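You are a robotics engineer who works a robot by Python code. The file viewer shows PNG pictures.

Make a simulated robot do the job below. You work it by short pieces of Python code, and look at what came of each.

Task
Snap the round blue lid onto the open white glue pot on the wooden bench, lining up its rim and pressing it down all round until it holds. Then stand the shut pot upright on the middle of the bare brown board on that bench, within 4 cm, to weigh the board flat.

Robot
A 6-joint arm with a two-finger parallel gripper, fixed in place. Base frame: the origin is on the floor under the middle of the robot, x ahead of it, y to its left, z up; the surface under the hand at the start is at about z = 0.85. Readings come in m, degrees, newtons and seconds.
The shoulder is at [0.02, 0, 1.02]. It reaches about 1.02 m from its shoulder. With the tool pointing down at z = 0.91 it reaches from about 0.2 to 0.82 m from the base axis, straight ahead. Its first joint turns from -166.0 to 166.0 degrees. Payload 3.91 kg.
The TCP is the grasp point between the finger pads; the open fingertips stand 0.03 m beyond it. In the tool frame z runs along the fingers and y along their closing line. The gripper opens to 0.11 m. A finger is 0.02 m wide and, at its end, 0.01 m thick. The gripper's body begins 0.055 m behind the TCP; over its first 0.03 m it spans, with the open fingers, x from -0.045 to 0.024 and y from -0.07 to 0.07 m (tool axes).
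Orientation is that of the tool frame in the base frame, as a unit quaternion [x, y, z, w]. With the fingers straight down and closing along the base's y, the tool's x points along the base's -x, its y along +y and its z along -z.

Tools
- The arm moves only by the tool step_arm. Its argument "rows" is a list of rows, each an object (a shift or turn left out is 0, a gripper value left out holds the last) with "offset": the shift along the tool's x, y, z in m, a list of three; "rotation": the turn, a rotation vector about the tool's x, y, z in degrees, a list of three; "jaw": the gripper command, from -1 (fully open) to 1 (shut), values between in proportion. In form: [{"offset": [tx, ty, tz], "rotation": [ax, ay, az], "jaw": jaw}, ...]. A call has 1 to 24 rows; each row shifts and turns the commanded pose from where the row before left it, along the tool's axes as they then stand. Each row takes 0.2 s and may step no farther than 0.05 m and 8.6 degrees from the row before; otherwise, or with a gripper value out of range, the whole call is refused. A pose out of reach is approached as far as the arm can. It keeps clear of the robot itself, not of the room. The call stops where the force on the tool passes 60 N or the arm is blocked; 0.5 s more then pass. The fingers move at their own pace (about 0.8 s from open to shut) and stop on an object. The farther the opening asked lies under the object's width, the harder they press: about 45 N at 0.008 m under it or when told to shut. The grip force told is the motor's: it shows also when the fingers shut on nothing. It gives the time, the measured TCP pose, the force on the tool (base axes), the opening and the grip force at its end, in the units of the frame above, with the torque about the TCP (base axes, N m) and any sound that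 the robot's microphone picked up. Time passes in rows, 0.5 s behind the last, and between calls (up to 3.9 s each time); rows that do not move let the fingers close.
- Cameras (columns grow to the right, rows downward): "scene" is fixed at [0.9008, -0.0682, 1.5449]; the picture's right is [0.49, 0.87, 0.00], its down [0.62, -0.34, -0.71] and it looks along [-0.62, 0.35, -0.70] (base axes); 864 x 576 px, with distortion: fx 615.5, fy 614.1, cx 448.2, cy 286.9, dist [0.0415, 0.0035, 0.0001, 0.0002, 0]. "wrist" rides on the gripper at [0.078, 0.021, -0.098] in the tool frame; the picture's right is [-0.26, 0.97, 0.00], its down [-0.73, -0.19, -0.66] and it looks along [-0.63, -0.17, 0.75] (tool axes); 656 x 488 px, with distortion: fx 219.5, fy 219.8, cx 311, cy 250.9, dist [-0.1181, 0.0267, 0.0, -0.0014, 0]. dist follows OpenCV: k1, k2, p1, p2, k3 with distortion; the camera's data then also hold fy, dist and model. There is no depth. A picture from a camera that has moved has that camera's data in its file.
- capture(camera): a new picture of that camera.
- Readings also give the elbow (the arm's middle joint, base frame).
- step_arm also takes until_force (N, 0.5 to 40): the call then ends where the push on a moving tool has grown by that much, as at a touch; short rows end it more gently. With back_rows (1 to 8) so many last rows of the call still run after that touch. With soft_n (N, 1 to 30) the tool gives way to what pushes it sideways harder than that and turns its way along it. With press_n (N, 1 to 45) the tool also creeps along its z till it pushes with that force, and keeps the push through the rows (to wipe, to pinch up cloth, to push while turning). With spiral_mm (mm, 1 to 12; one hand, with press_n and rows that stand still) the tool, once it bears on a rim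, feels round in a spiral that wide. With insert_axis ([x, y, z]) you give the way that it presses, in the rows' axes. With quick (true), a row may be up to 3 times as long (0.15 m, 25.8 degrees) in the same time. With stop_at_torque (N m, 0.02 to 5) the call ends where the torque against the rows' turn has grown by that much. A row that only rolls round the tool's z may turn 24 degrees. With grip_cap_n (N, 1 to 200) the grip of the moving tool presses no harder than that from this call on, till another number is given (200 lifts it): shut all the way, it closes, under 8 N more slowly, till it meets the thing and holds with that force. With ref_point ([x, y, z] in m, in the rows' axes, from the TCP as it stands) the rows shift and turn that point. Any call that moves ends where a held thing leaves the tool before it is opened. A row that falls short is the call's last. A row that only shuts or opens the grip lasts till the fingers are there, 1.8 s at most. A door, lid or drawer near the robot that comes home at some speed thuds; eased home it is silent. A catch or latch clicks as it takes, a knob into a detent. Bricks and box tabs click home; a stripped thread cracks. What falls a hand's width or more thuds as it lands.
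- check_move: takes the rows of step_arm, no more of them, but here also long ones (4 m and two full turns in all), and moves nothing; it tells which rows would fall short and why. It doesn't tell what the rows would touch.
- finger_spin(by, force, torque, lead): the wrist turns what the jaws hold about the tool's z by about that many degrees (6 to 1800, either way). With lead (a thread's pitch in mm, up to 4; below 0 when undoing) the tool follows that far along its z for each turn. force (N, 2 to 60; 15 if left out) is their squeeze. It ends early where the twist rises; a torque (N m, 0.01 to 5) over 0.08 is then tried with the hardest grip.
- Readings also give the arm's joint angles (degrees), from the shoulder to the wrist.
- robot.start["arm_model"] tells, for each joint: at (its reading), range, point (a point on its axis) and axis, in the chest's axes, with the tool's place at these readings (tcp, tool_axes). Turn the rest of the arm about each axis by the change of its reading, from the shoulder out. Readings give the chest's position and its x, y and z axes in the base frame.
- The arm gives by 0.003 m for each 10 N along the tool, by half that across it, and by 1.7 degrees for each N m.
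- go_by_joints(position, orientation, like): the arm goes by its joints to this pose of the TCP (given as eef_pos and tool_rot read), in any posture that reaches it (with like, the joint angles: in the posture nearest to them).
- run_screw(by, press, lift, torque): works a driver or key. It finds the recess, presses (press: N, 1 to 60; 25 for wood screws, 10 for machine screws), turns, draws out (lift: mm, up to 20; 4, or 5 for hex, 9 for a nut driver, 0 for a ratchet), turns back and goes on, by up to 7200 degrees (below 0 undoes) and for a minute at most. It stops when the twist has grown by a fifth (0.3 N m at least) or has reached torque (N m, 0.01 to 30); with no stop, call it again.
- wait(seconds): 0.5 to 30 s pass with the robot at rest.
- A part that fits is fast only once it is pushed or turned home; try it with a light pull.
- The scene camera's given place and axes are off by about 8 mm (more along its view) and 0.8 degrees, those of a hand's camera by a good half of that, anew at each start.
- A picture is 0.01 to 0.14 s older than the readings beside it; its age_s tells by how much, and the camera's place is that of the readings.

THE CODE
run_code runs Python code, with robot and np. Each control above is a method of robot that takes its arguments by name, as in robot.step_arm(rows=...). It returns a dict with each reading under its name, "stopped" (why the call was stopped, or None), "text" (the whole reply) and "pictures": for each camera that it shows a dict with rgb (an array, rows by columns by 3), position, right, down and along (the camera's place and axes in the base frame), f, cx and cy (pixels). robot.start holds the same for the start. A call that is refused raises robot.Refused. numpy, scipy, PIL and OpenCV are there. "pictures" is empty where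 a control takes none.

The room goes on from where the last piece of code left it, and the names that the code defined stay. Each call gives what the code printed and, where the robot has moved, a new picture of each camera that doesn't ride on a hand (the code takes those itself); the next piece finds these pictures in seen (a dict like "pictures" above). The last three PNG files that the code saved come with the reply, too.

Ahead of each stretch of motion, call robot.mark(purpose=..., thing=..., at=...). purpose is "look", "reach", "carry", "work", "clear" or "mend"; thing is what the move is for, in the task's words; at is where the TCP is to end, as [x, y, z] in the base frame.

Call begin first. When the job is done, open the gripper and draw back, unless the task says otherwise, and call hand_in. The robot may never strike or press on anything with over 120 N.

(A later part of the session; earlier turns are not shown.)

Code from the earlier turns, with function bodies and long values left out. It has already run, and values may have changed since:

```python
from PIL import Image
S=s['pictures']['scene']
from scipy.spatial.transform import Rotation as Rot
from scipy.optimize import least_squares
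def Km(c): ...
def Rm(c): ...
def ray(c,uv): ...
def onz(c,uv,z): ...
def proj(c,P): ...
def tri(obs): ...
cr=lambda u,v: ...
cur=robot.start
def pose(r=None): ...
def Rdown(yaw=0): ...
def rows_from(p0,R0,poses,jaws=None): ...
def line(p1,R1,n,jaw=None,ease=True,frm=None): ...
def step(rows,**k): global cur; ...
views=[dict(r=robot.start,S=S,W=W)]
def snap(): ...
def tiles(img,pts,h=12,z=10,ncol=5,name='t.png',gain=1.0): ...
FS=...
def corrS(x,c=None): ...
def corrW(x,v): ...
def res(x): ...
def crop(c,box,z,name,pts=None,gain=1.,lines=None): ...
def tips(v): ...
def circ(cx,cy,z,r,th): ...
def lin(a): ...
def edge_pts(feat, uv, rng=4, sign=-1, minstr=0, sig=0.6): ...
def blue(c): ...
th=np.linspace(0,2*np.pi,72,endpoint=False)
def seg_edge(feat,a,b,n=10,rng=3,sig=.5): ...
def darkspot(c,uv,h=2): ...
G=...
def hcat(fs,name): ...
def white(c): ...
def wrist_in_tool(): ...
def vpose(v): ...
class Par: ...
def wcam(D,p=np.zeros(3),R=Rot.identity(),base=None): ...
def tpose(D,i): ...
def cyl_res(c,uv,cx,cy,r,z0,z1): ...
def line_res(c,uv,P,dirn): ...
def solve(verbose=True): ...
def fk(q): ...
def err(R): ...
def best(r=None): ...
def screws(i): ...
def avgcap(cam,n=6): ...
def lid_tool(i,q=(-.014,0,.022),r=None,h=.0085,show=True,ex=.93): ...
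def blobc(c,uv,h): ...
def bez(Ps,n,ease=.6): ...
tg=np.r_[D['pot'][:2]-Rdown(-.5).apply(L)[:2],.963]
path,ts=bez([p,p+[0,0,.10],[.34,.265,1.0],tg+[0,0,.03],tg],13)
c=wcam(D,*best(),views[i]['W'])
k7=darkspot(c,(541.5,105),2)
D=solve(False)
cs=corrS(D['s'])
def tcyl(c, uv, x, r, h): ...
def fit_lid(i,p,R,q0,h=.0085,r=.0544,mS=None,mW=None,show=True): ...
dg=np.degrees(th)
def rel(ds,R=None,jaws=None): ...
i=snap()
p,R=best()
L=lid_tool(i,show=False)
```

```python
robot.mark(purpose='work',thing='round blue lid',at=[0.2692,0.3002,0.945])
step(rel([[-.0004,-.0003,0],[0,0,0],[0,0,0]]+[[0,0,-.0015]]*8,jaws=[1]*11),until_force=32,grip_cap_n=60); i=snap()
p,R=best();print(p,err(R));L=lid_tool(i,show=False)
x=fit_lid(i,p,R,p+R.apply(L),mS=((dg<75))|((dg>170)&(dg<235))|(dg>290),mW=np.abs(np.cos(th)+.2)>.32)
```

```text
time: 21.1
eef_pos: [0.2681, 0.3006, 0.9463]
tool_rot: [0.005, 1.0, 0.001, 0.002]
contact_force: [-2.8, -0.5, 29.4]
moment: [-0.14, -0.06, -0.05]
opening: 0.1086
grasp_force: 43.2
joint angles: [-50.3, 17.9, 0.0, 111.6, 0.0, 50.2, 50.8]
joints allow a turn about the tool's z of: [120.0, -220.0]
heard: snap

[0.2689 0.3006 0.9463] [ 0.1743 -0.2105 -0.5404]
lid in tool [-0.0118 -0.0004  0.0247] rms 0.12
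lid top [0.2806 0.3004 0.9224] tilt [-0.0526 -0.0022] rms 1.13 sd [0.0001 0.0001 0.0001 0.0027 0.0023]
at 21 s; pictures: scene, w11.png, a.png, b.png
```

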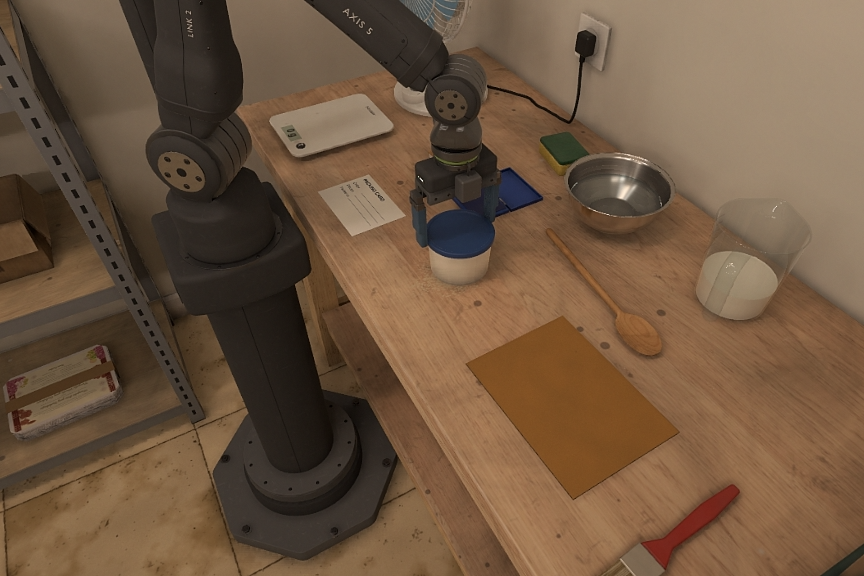

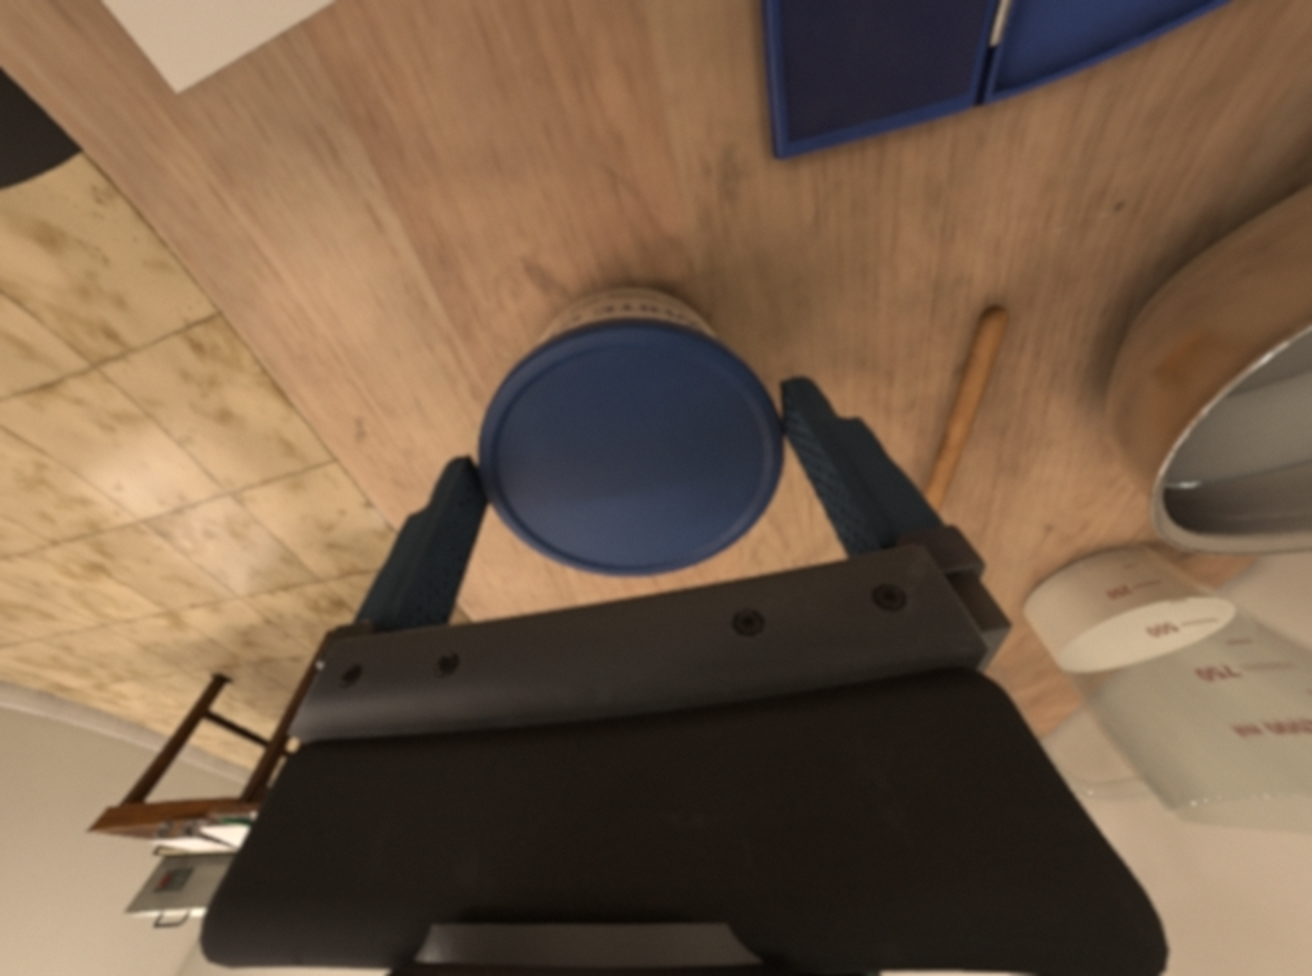

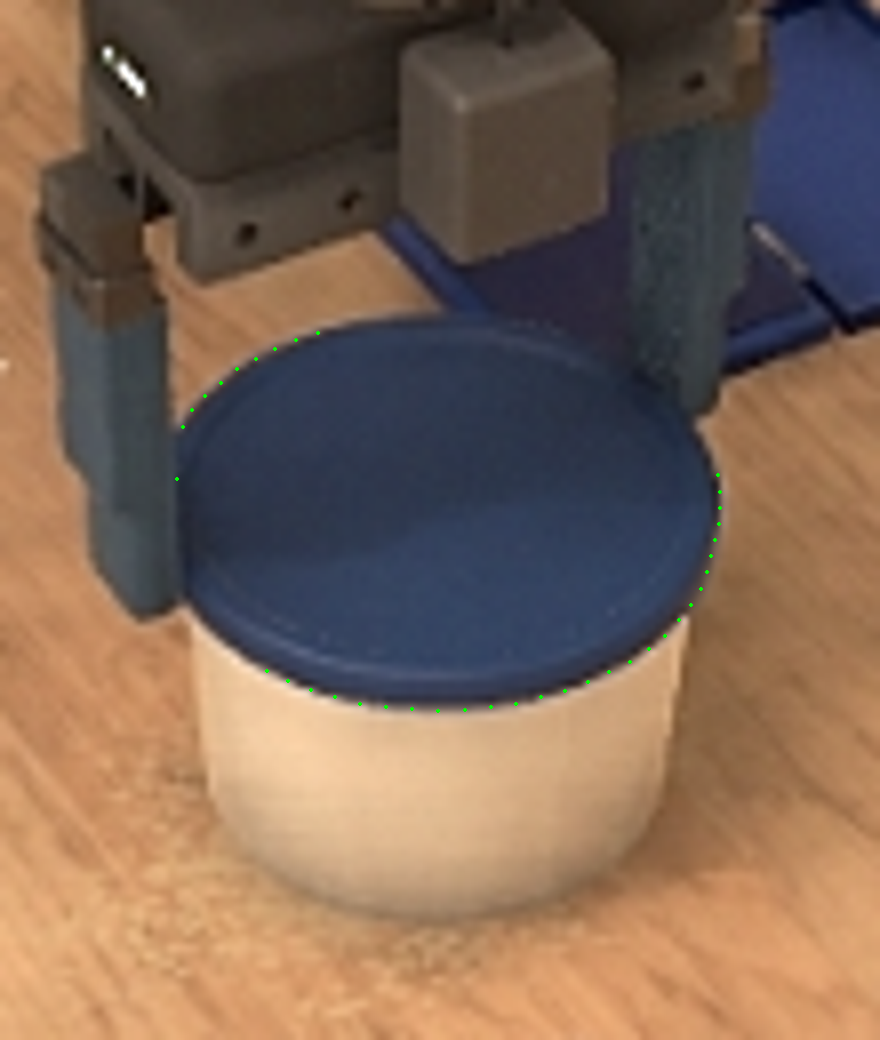

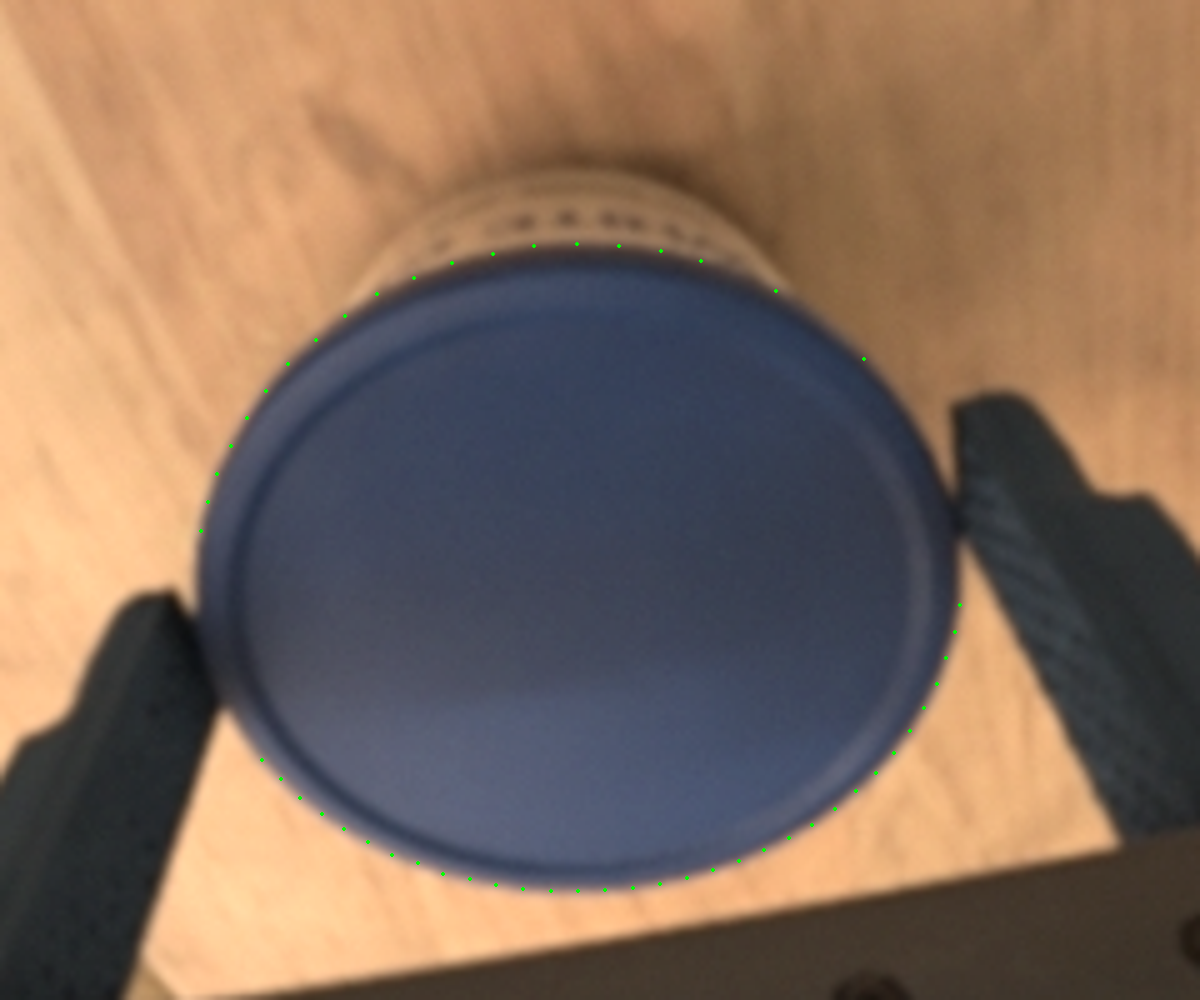

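```python
robot.mark(purpose='work',thing='round blue lid',at=[0.2689,0.3004,0.946])
tl=[[0,0]]+[[1.2*np.cos(a),1.0*np.sin(a)] for a in np.radians(np.arange(0,316,45))]+[[0,0]]
rows=[]
for k in range(1,len(tl)):
    dR=(Rot.from_rotvec(tl[k-1]+[0],degrees=True).inv()*Rot.from_rotvec(tl[k]+[0],degrees=True)).as_rotvec(degrees=True)
    rows.append({'offset':[0,0,.0015 if k<3 else 0],'rotation':[float(a) for a in dR]})
step(rows,ref_point=[-.011,0,.028]); i=snap()
p,R=best();print(p,err(R));L=lid_tool(i,show=False)
x=fit_lid(i,p,R,p+R.apply(L),mS=((dg<75))|((dg>170)&(dg<228))|(dg>290),mW=np.abs(np.cos(th)+.2)>.32)
```

```text
time: 23.2
eef_pos: [0.2676, 0.3007, 0.9458]
tool_rot: [0.005, 1.0, 0.002, 0.012]
contact_force: [0.4, -4.6, 34.4]
moment: [-0.19, -0.4, -0.04]
opening: 0.1086
grasp_force: 42.5
joint angles: [-50.8, 17.6, 0.0, 112.1, -1.2, 49.3, 52.1]
joints allow a turn about the tool's z of: [120.0, -220.0]

[0.2684 0.3005 0.9458] [ 0.2212 -1.358  -0.553 ]
lid in tool [-0.0122 -0.0005  0.0256] rms 0.32
lid top [0.2808 0.3004 0.9223] tilt [-0.0931  0.1109] rms 1.06 sd [0.0001 0.0001 0.0001 0.0028 0.0024]
at 23 s; pictures: scene, w12.png, a.png, b.png
```

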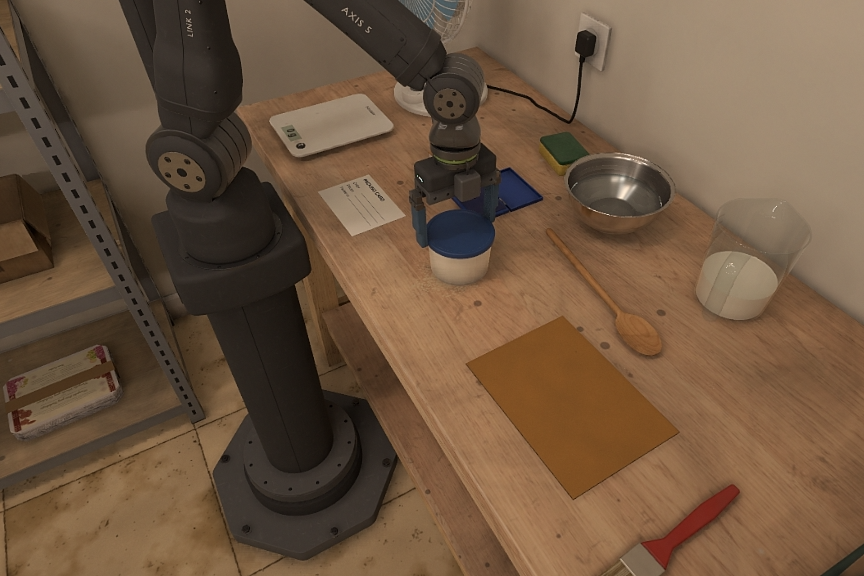

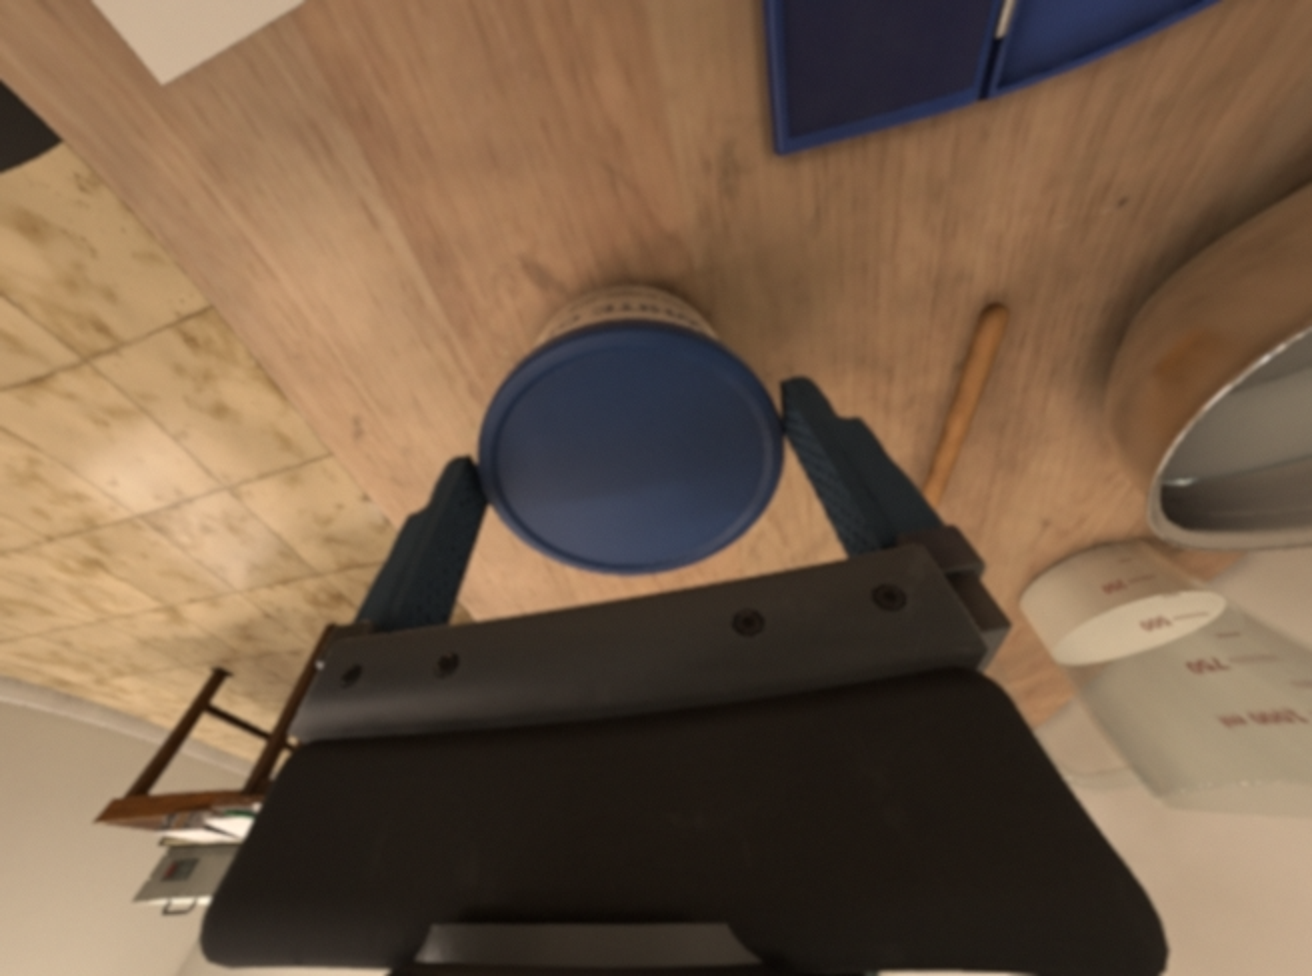

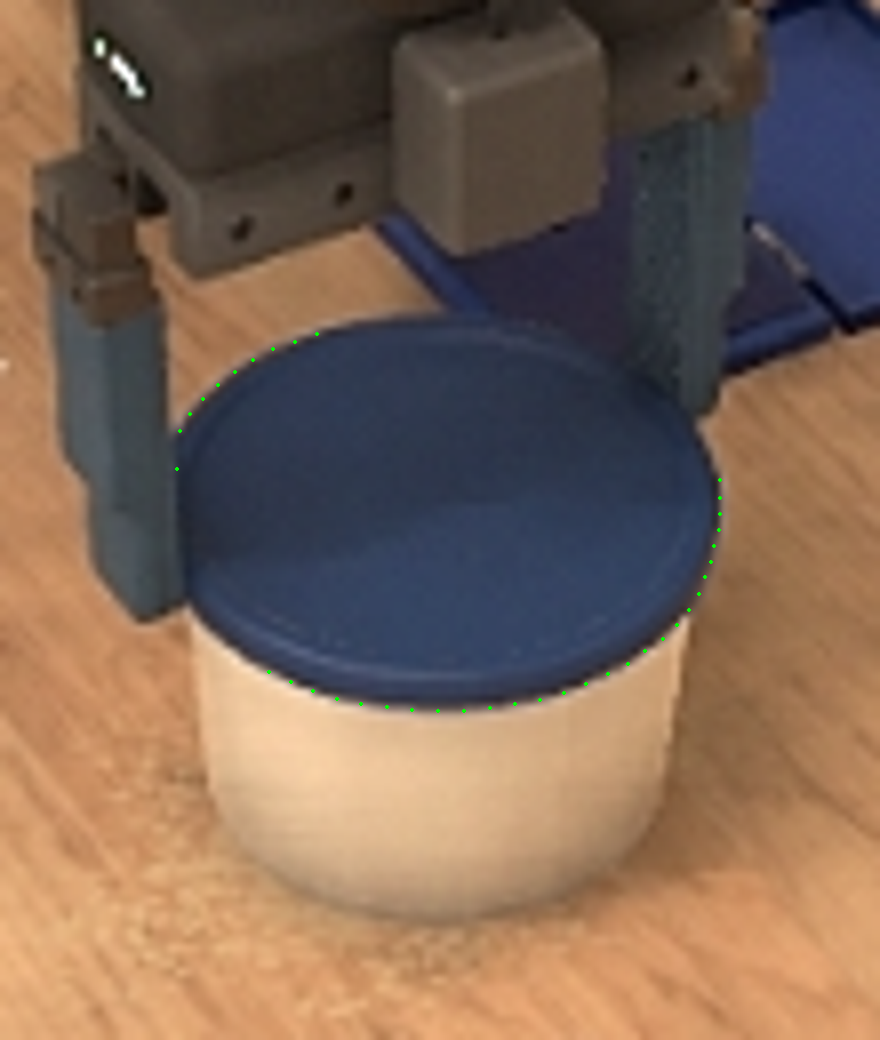

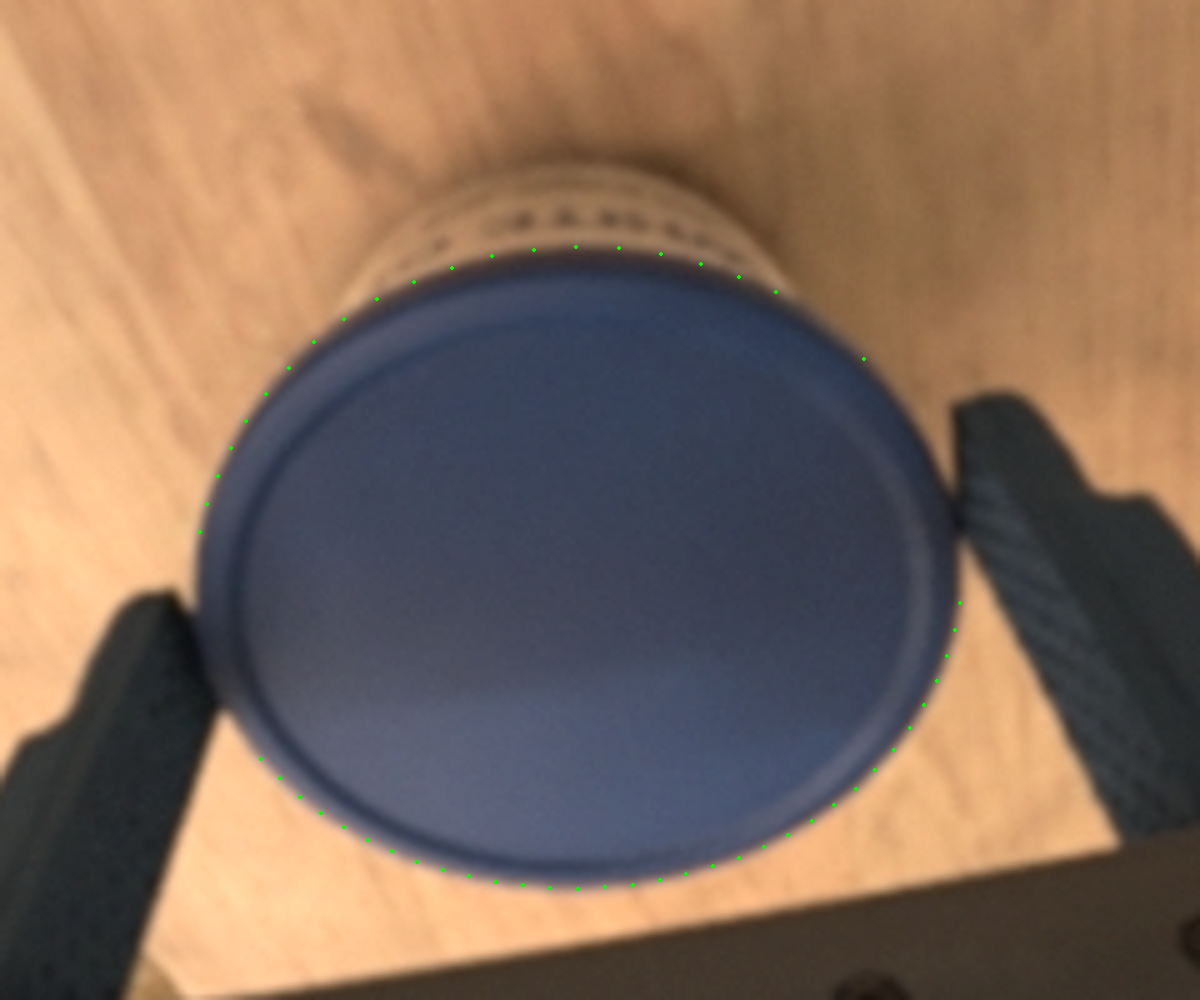

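```python
robot.mark(purpose='work',thing='round blue lid',at=[0.269,0.300,0.953])
step([{'offset':[0,0,-.005]},{'offset':[0,0,-.005],'rotation':[0,-.3,0]},{'offset':[0,0,-.003],'rotation':[0,-.3,0]},{'offset':[0,0,-.0025]},{'offset':[0,0,-.0025]},{'offset':[0,0,-.002]},{},{},{}]); i=snap()
p,R=best();print(p,err(R));L=lid_tool(i,show=False)
x=fit_lid(i,p,R,p+R.apply(L),mS=((dg<75))|((dg>170)&(dg<224))|(dg>290),mW=np.abs(np.cos(th)+.2)>.32)
tiles(views[i]['S']['rgb'],dict(b1=FS['b1'],b2=FS['b2'],b3=FS['b3'],b4=(466,364.3)),name='c.png')
B=onz(cs,[FS['b1'],FS['b2'],FS['b3'],(466,364.3)],D['zt'][0]+.0015);print(B,B.mean(0))
```

```text
time: 25.0
eef_pos: [0.2695, 0.3014, 0.9522]
tool_rot: [0.005, 1.0, 0.002, 0.002]
contact_force: [0.3, 0.0, -3.3]
mean force: [-0.33, 0.17, -2.82]
moment: [-0.02, 0.04, 0.0]
opening: 0.1088
grasp_force: 42.6
joint angles: [-50.3, 17.1, 0.0, 111.4, -0.1, 51.2, 51.0]
joints allow a turn about the tool's z of: [120.0, -220.0]

[0.2695 0.3006 0.9524] [ 0.207  -0.2405 -0.6092]
lid in tool [-0.012  -0.0005  0.025 ] rms 0.2
lid top [0.281  0.3    0.9292] tilt [0.4617 0.7291] rms 1.06 sd [0.0001 0.0001 0.0001 0.0033 0.0027]
[[0.4515 0.38   0.8492]
 [0.6838 0.3883 0.8492]
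 [0.6899 0.2164 0.8492]
 [0.4603 0.2076 0.8492]] [0.5714 0.2981 0.8492]
at 25 s; pictures: scene, a.png, b.png, c.png
```

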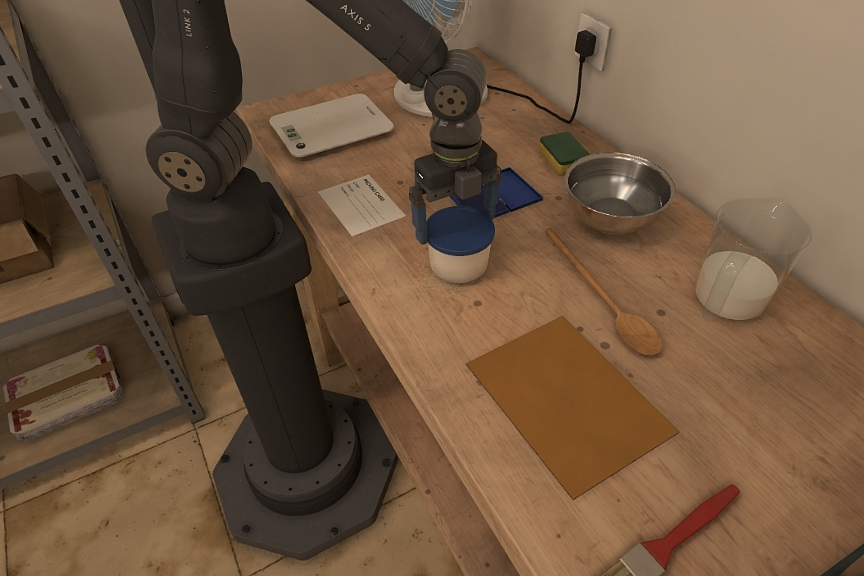

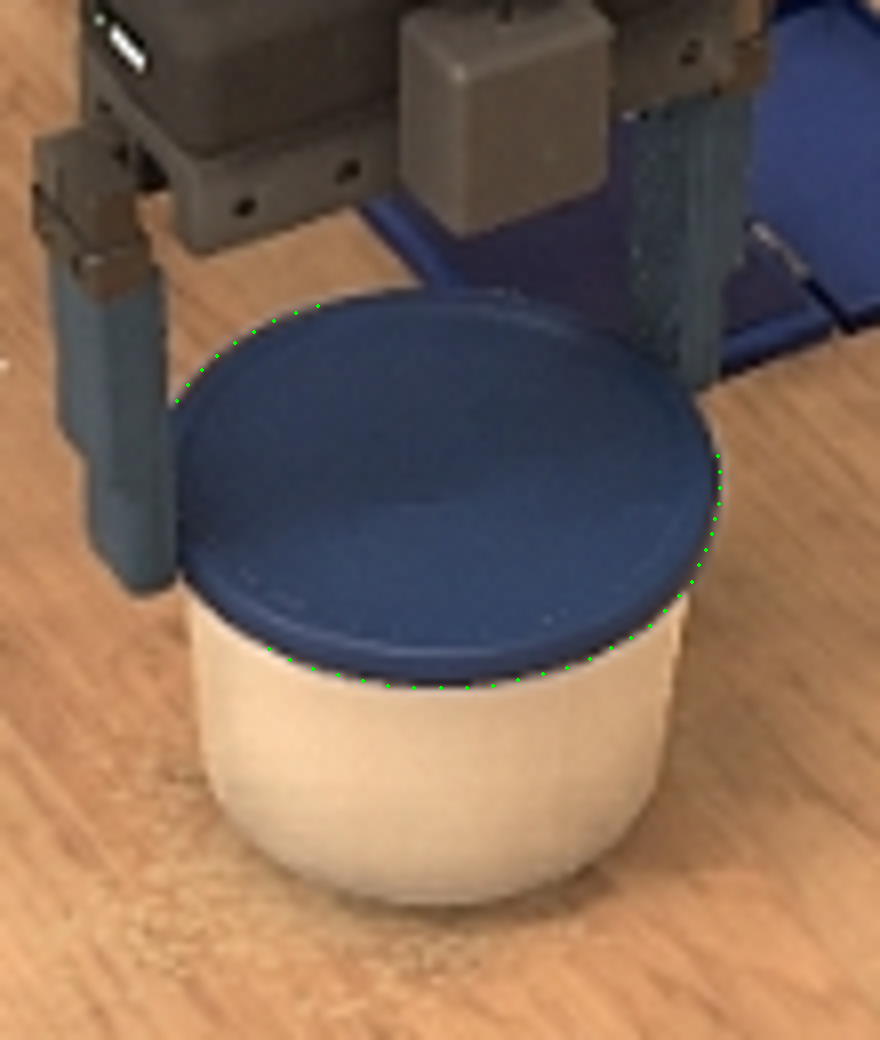

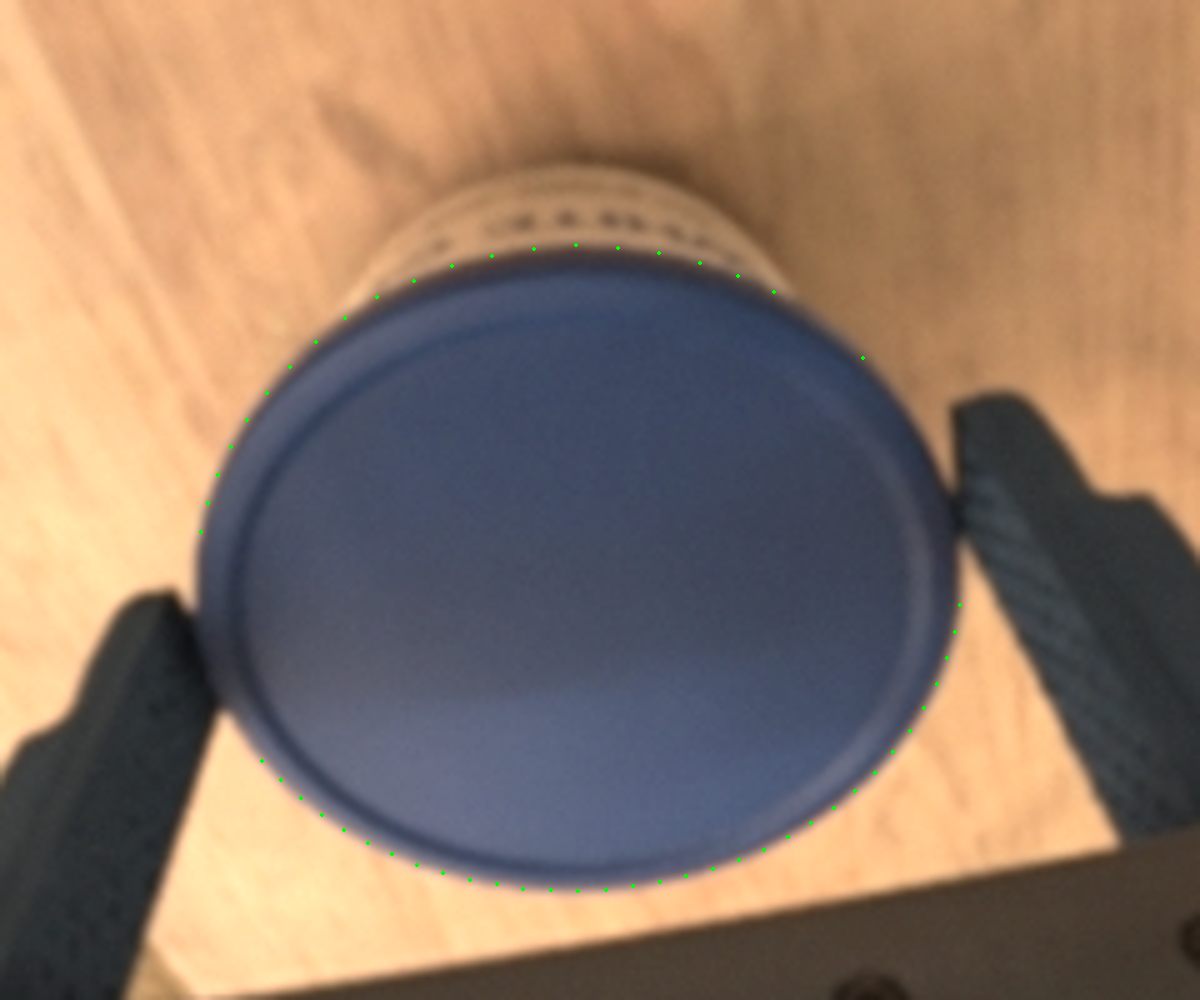

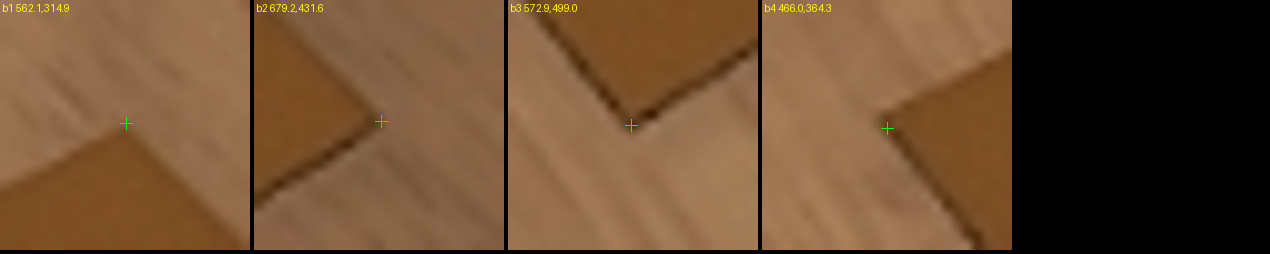

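```python
tg=np.array([.5594,.2985,.956])
robot.mark(purpose='carry',thing='shut glue pot',at=[0.5594,0.2985,0.948])
path,ts=bez([p,p+[0.005,0,.035],tg+[-.01,0,.03],tg],15,ease=.9)
step(rows_from(p,R,[(q,Rot.from_rotvec([-.2*t,-.4*t,0],degrees=True)*R) for q,t in zip(path,ts)]))
if cur['stopped'] is None and cur['contact_force'][2]<-1.5:
    step(rel([[0,0,-.003],[0,0,-.002]]+[[0,0,-.0015]]*5),until_force=4)
i=snap()
p,R=best();print(p,err(R));L=lid_tool(i,show=False)
crop(views[i]['S'],(480,250,690,510),4,'a.png',gain=1.3)
```

```text
time: 28.4
eef_pos: [0.5591, 0.3003, 0.9578]
tool_rot: [0.003, 1.0, 0.0, 0.008]
contact_force: [0.3, -0.2, -3.2]
moment: [0.01, 0.07, 0.02]
opening: 0.1088
grasp_force: 43.0
joint angles: [-29.2, 42.2, 0.0, 71.7, -0.4, 65.3, 29.8]
joints allow a turn about the tool's z of: [140.0, -200.0]

time: 30.4
eef_pos: [0.5587, 0.3012, 0.9482]
tool_rot: [0.003, 1.0, 0.0, 0.008]
contact_force: [-0.1, 0.3, -2.7]
moment: [-0.03, 0.03, 0.0]
opening: 0.1088
grasp_force: 42.5
joint angles: [-29.2, 42.8, 0.0, 72.1, -0.4, 64.3, 29.8]
joints allow a turn about the tool's z of: [140.0, -200.0]
stopped in row 7: the force on the tool changed by as much as was asked; the commanded pose now lies on the row's line, as far along as the tool got

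[0.5587 0.3003 0.9481] [ 0.0405 -0.8967 -0.3903]
lid in tool [-0.0121 -0.0005  0.0251] rms 0.25
at 30 s; pictures: scene, w14.png, a.png
```

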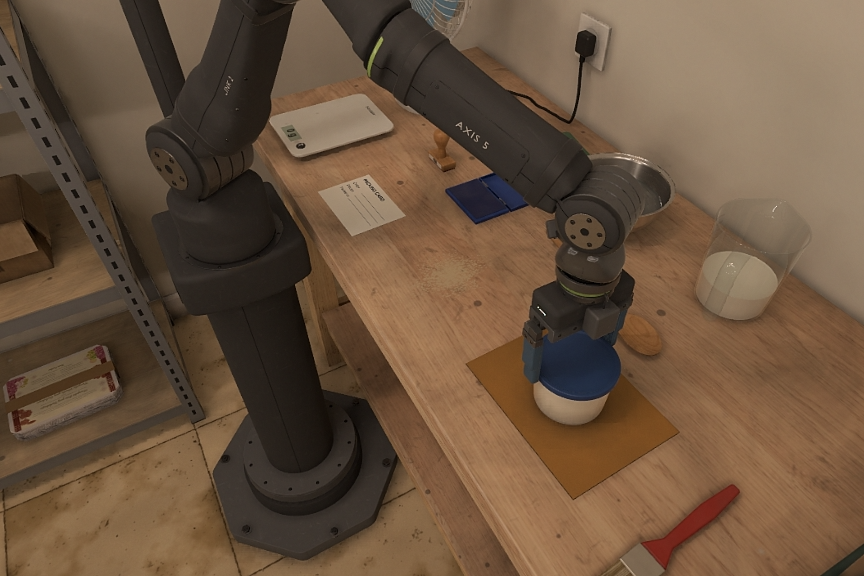

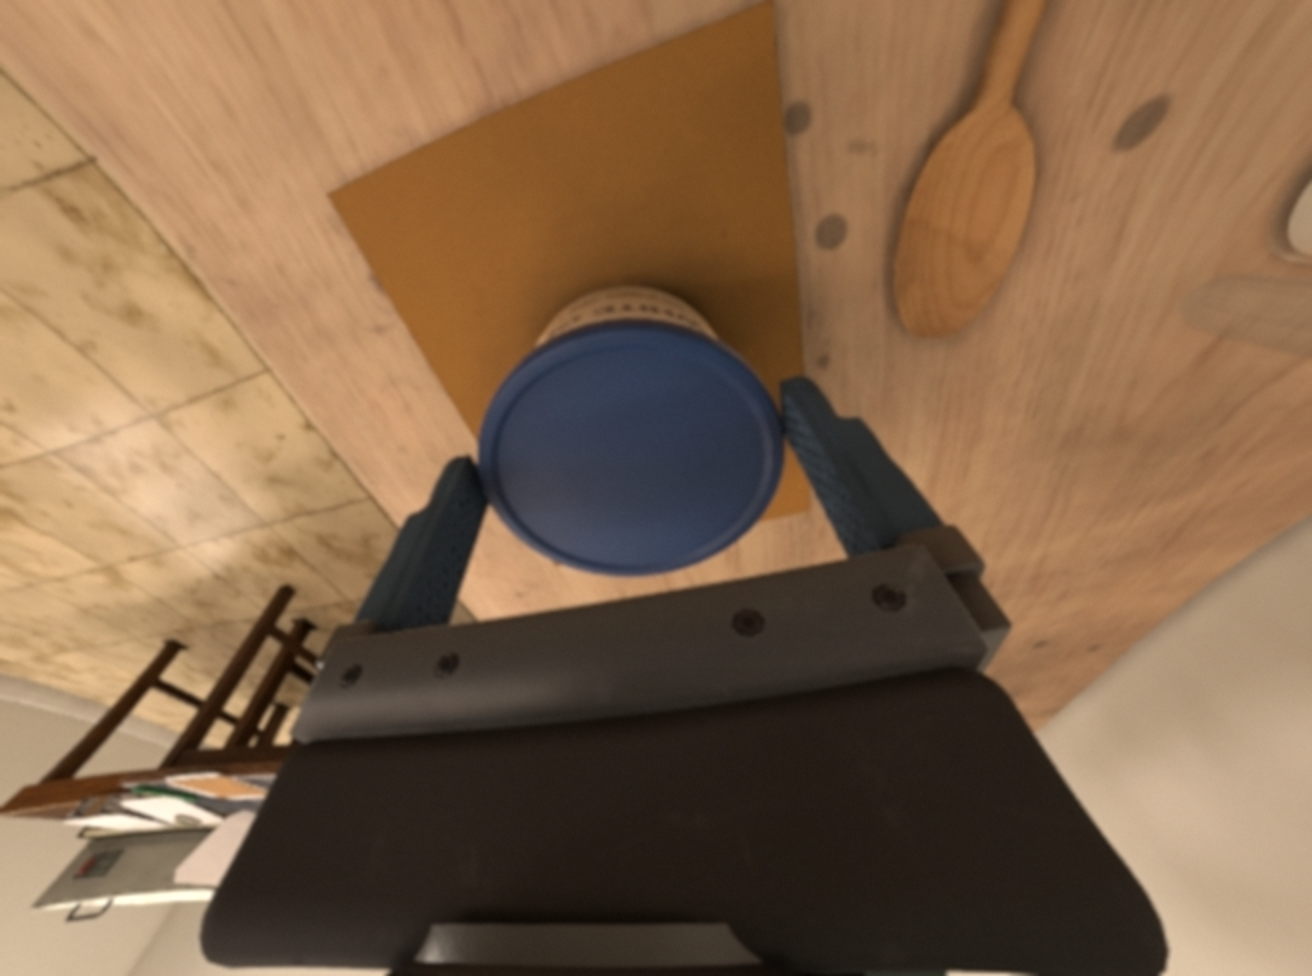

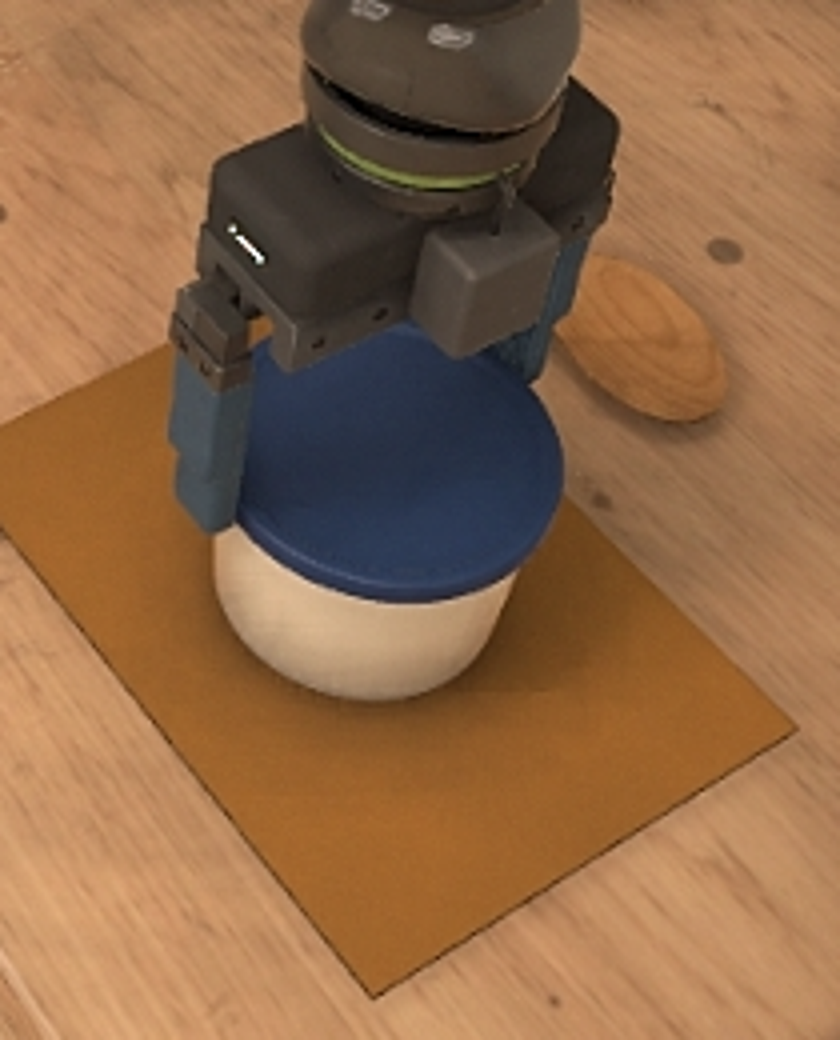

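```python
robot.mark(purpose='clear',thing='shut glue pot',at=[0.538,0.300,0.948])
step(rel([[0,0,-.0011],[0,0,0],[0,0,0],[0,0,0],[-.003,0,0],[-.007,0,0],[-.011,0,.001]],jaws=[1,-1,-1,-1,-1,-1,-1]),grip_cap_n=200)
i=snap();p,R=best();L=lid_tool(i,q=(-.033,0,.025),show=False);print(p+R.apply(L))
```

```text
time: 32.2
eef_pos: [0.5382, 0.3, 0.9499]
tool_rot: [0.004, 1.0, 0.0, 0.009]
contact_force: [-0.5, -0.2, 0.2]
moment: [0.0, -0.01, -0.02]
opening: 0.1101
grasp_force: 0.1
joint angles: [-30.2, 40.5, 0.0, 75.9, -0.5, 62.7, 30.9]
joints allow a turn about the tool's z of: [140.0, -200.0]

lid in tool [-0.0314 -0.0001  0.0254] rms 0.32
[0.5698 0.2992 0.9247]
at 32 s; pictures: scene, w15.png
```

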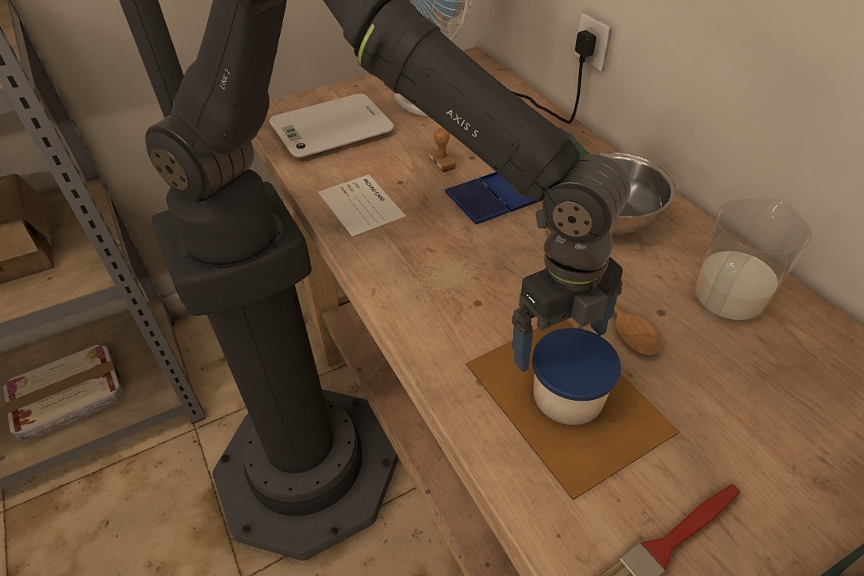

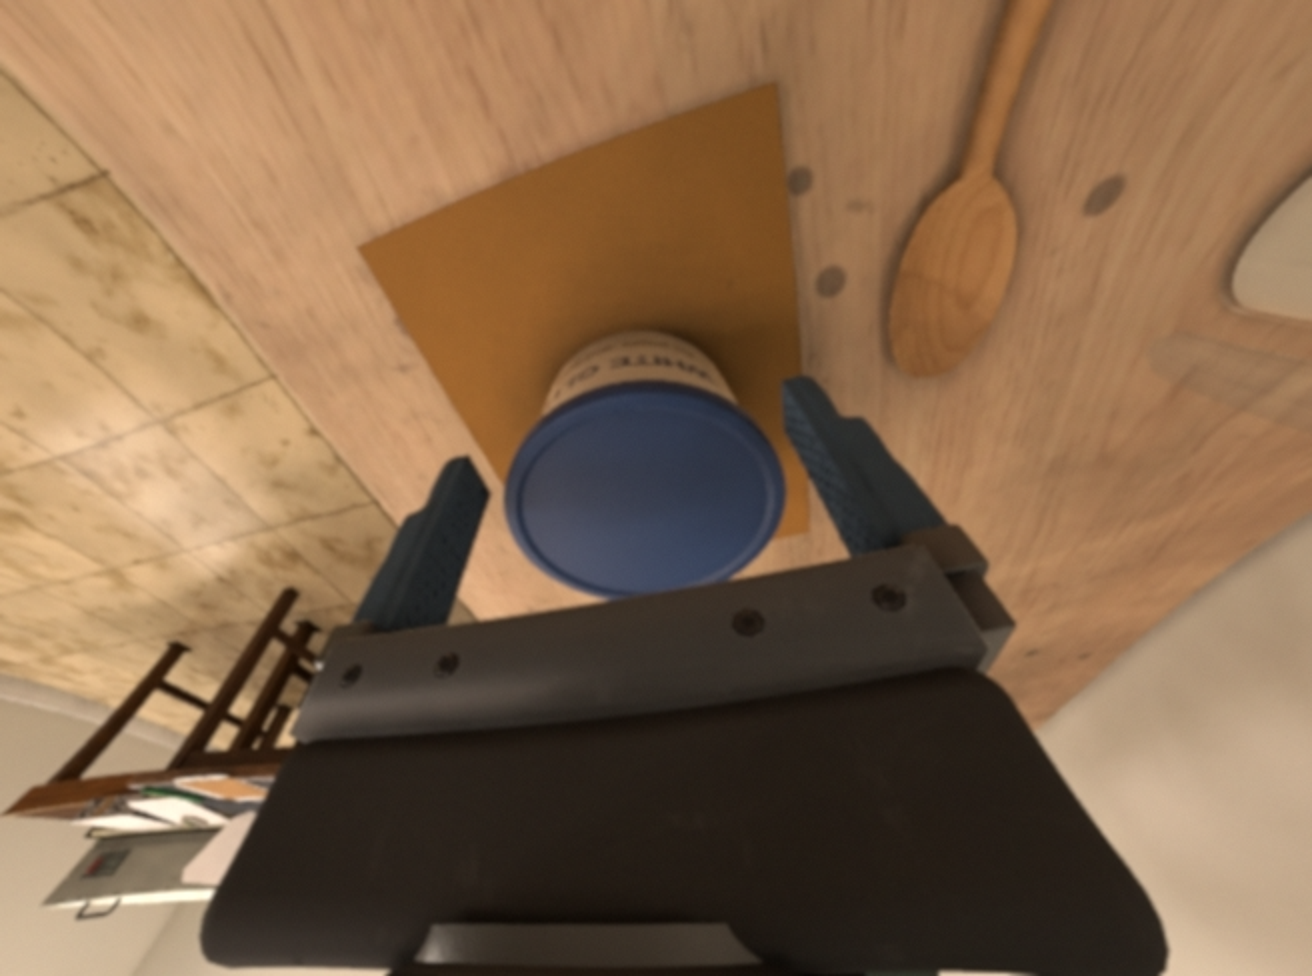

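```python
robot.mark(purpose='clear',thing='shut glue pot',at=[0.48,0.30,1.06])
step(line([.48,.30,1.06],R,5,frm=(p,R)));i=snap();views[i]['S']=avgcap('scene',5);p,R=best()
x=fit_lid(i,p,R,np.array([.5705,.2995,.924]),show=False);print('off middle',x[:2]-B.mean(0)[:2])
crop(views[i]['S'],(515,315,640,440),8,'a.png',gain=1.4)
Image.fromarray(np.clip(np.abs(views[i]['S']['rgb']-S['rgb'].astype(float))*3,0,255).astype(np.uint8)).save('d.png')
```

```text
time: 33.8
eef_pos: [0.4789, 0.3005, 1.0583]
tool_rot: [0.003, 1.0, 0.0, 0.009]
contact_force: [-0.2, 0.0, 0.2]
moment: [0.0, 0.03, 0.02]
opening: 0.1101
grasp_force: 0.1
joint angles: [-33.4, 27.9, 0.0, 78.4, -0.5, 72.8, 33.9]
joints allow a turn about the tool's z of: [130.0, -200.0]

lid top [0.5711 0.3002 0.9247] tilt [-0.1977  0.9975] rms 1.4 sd [0.0001 0.0001 0.0001 0.0026 0.0022]
off middle [-0.0003  0.0021]
at 34 s; pictures: scene, w16.png, a.png, d.png
```

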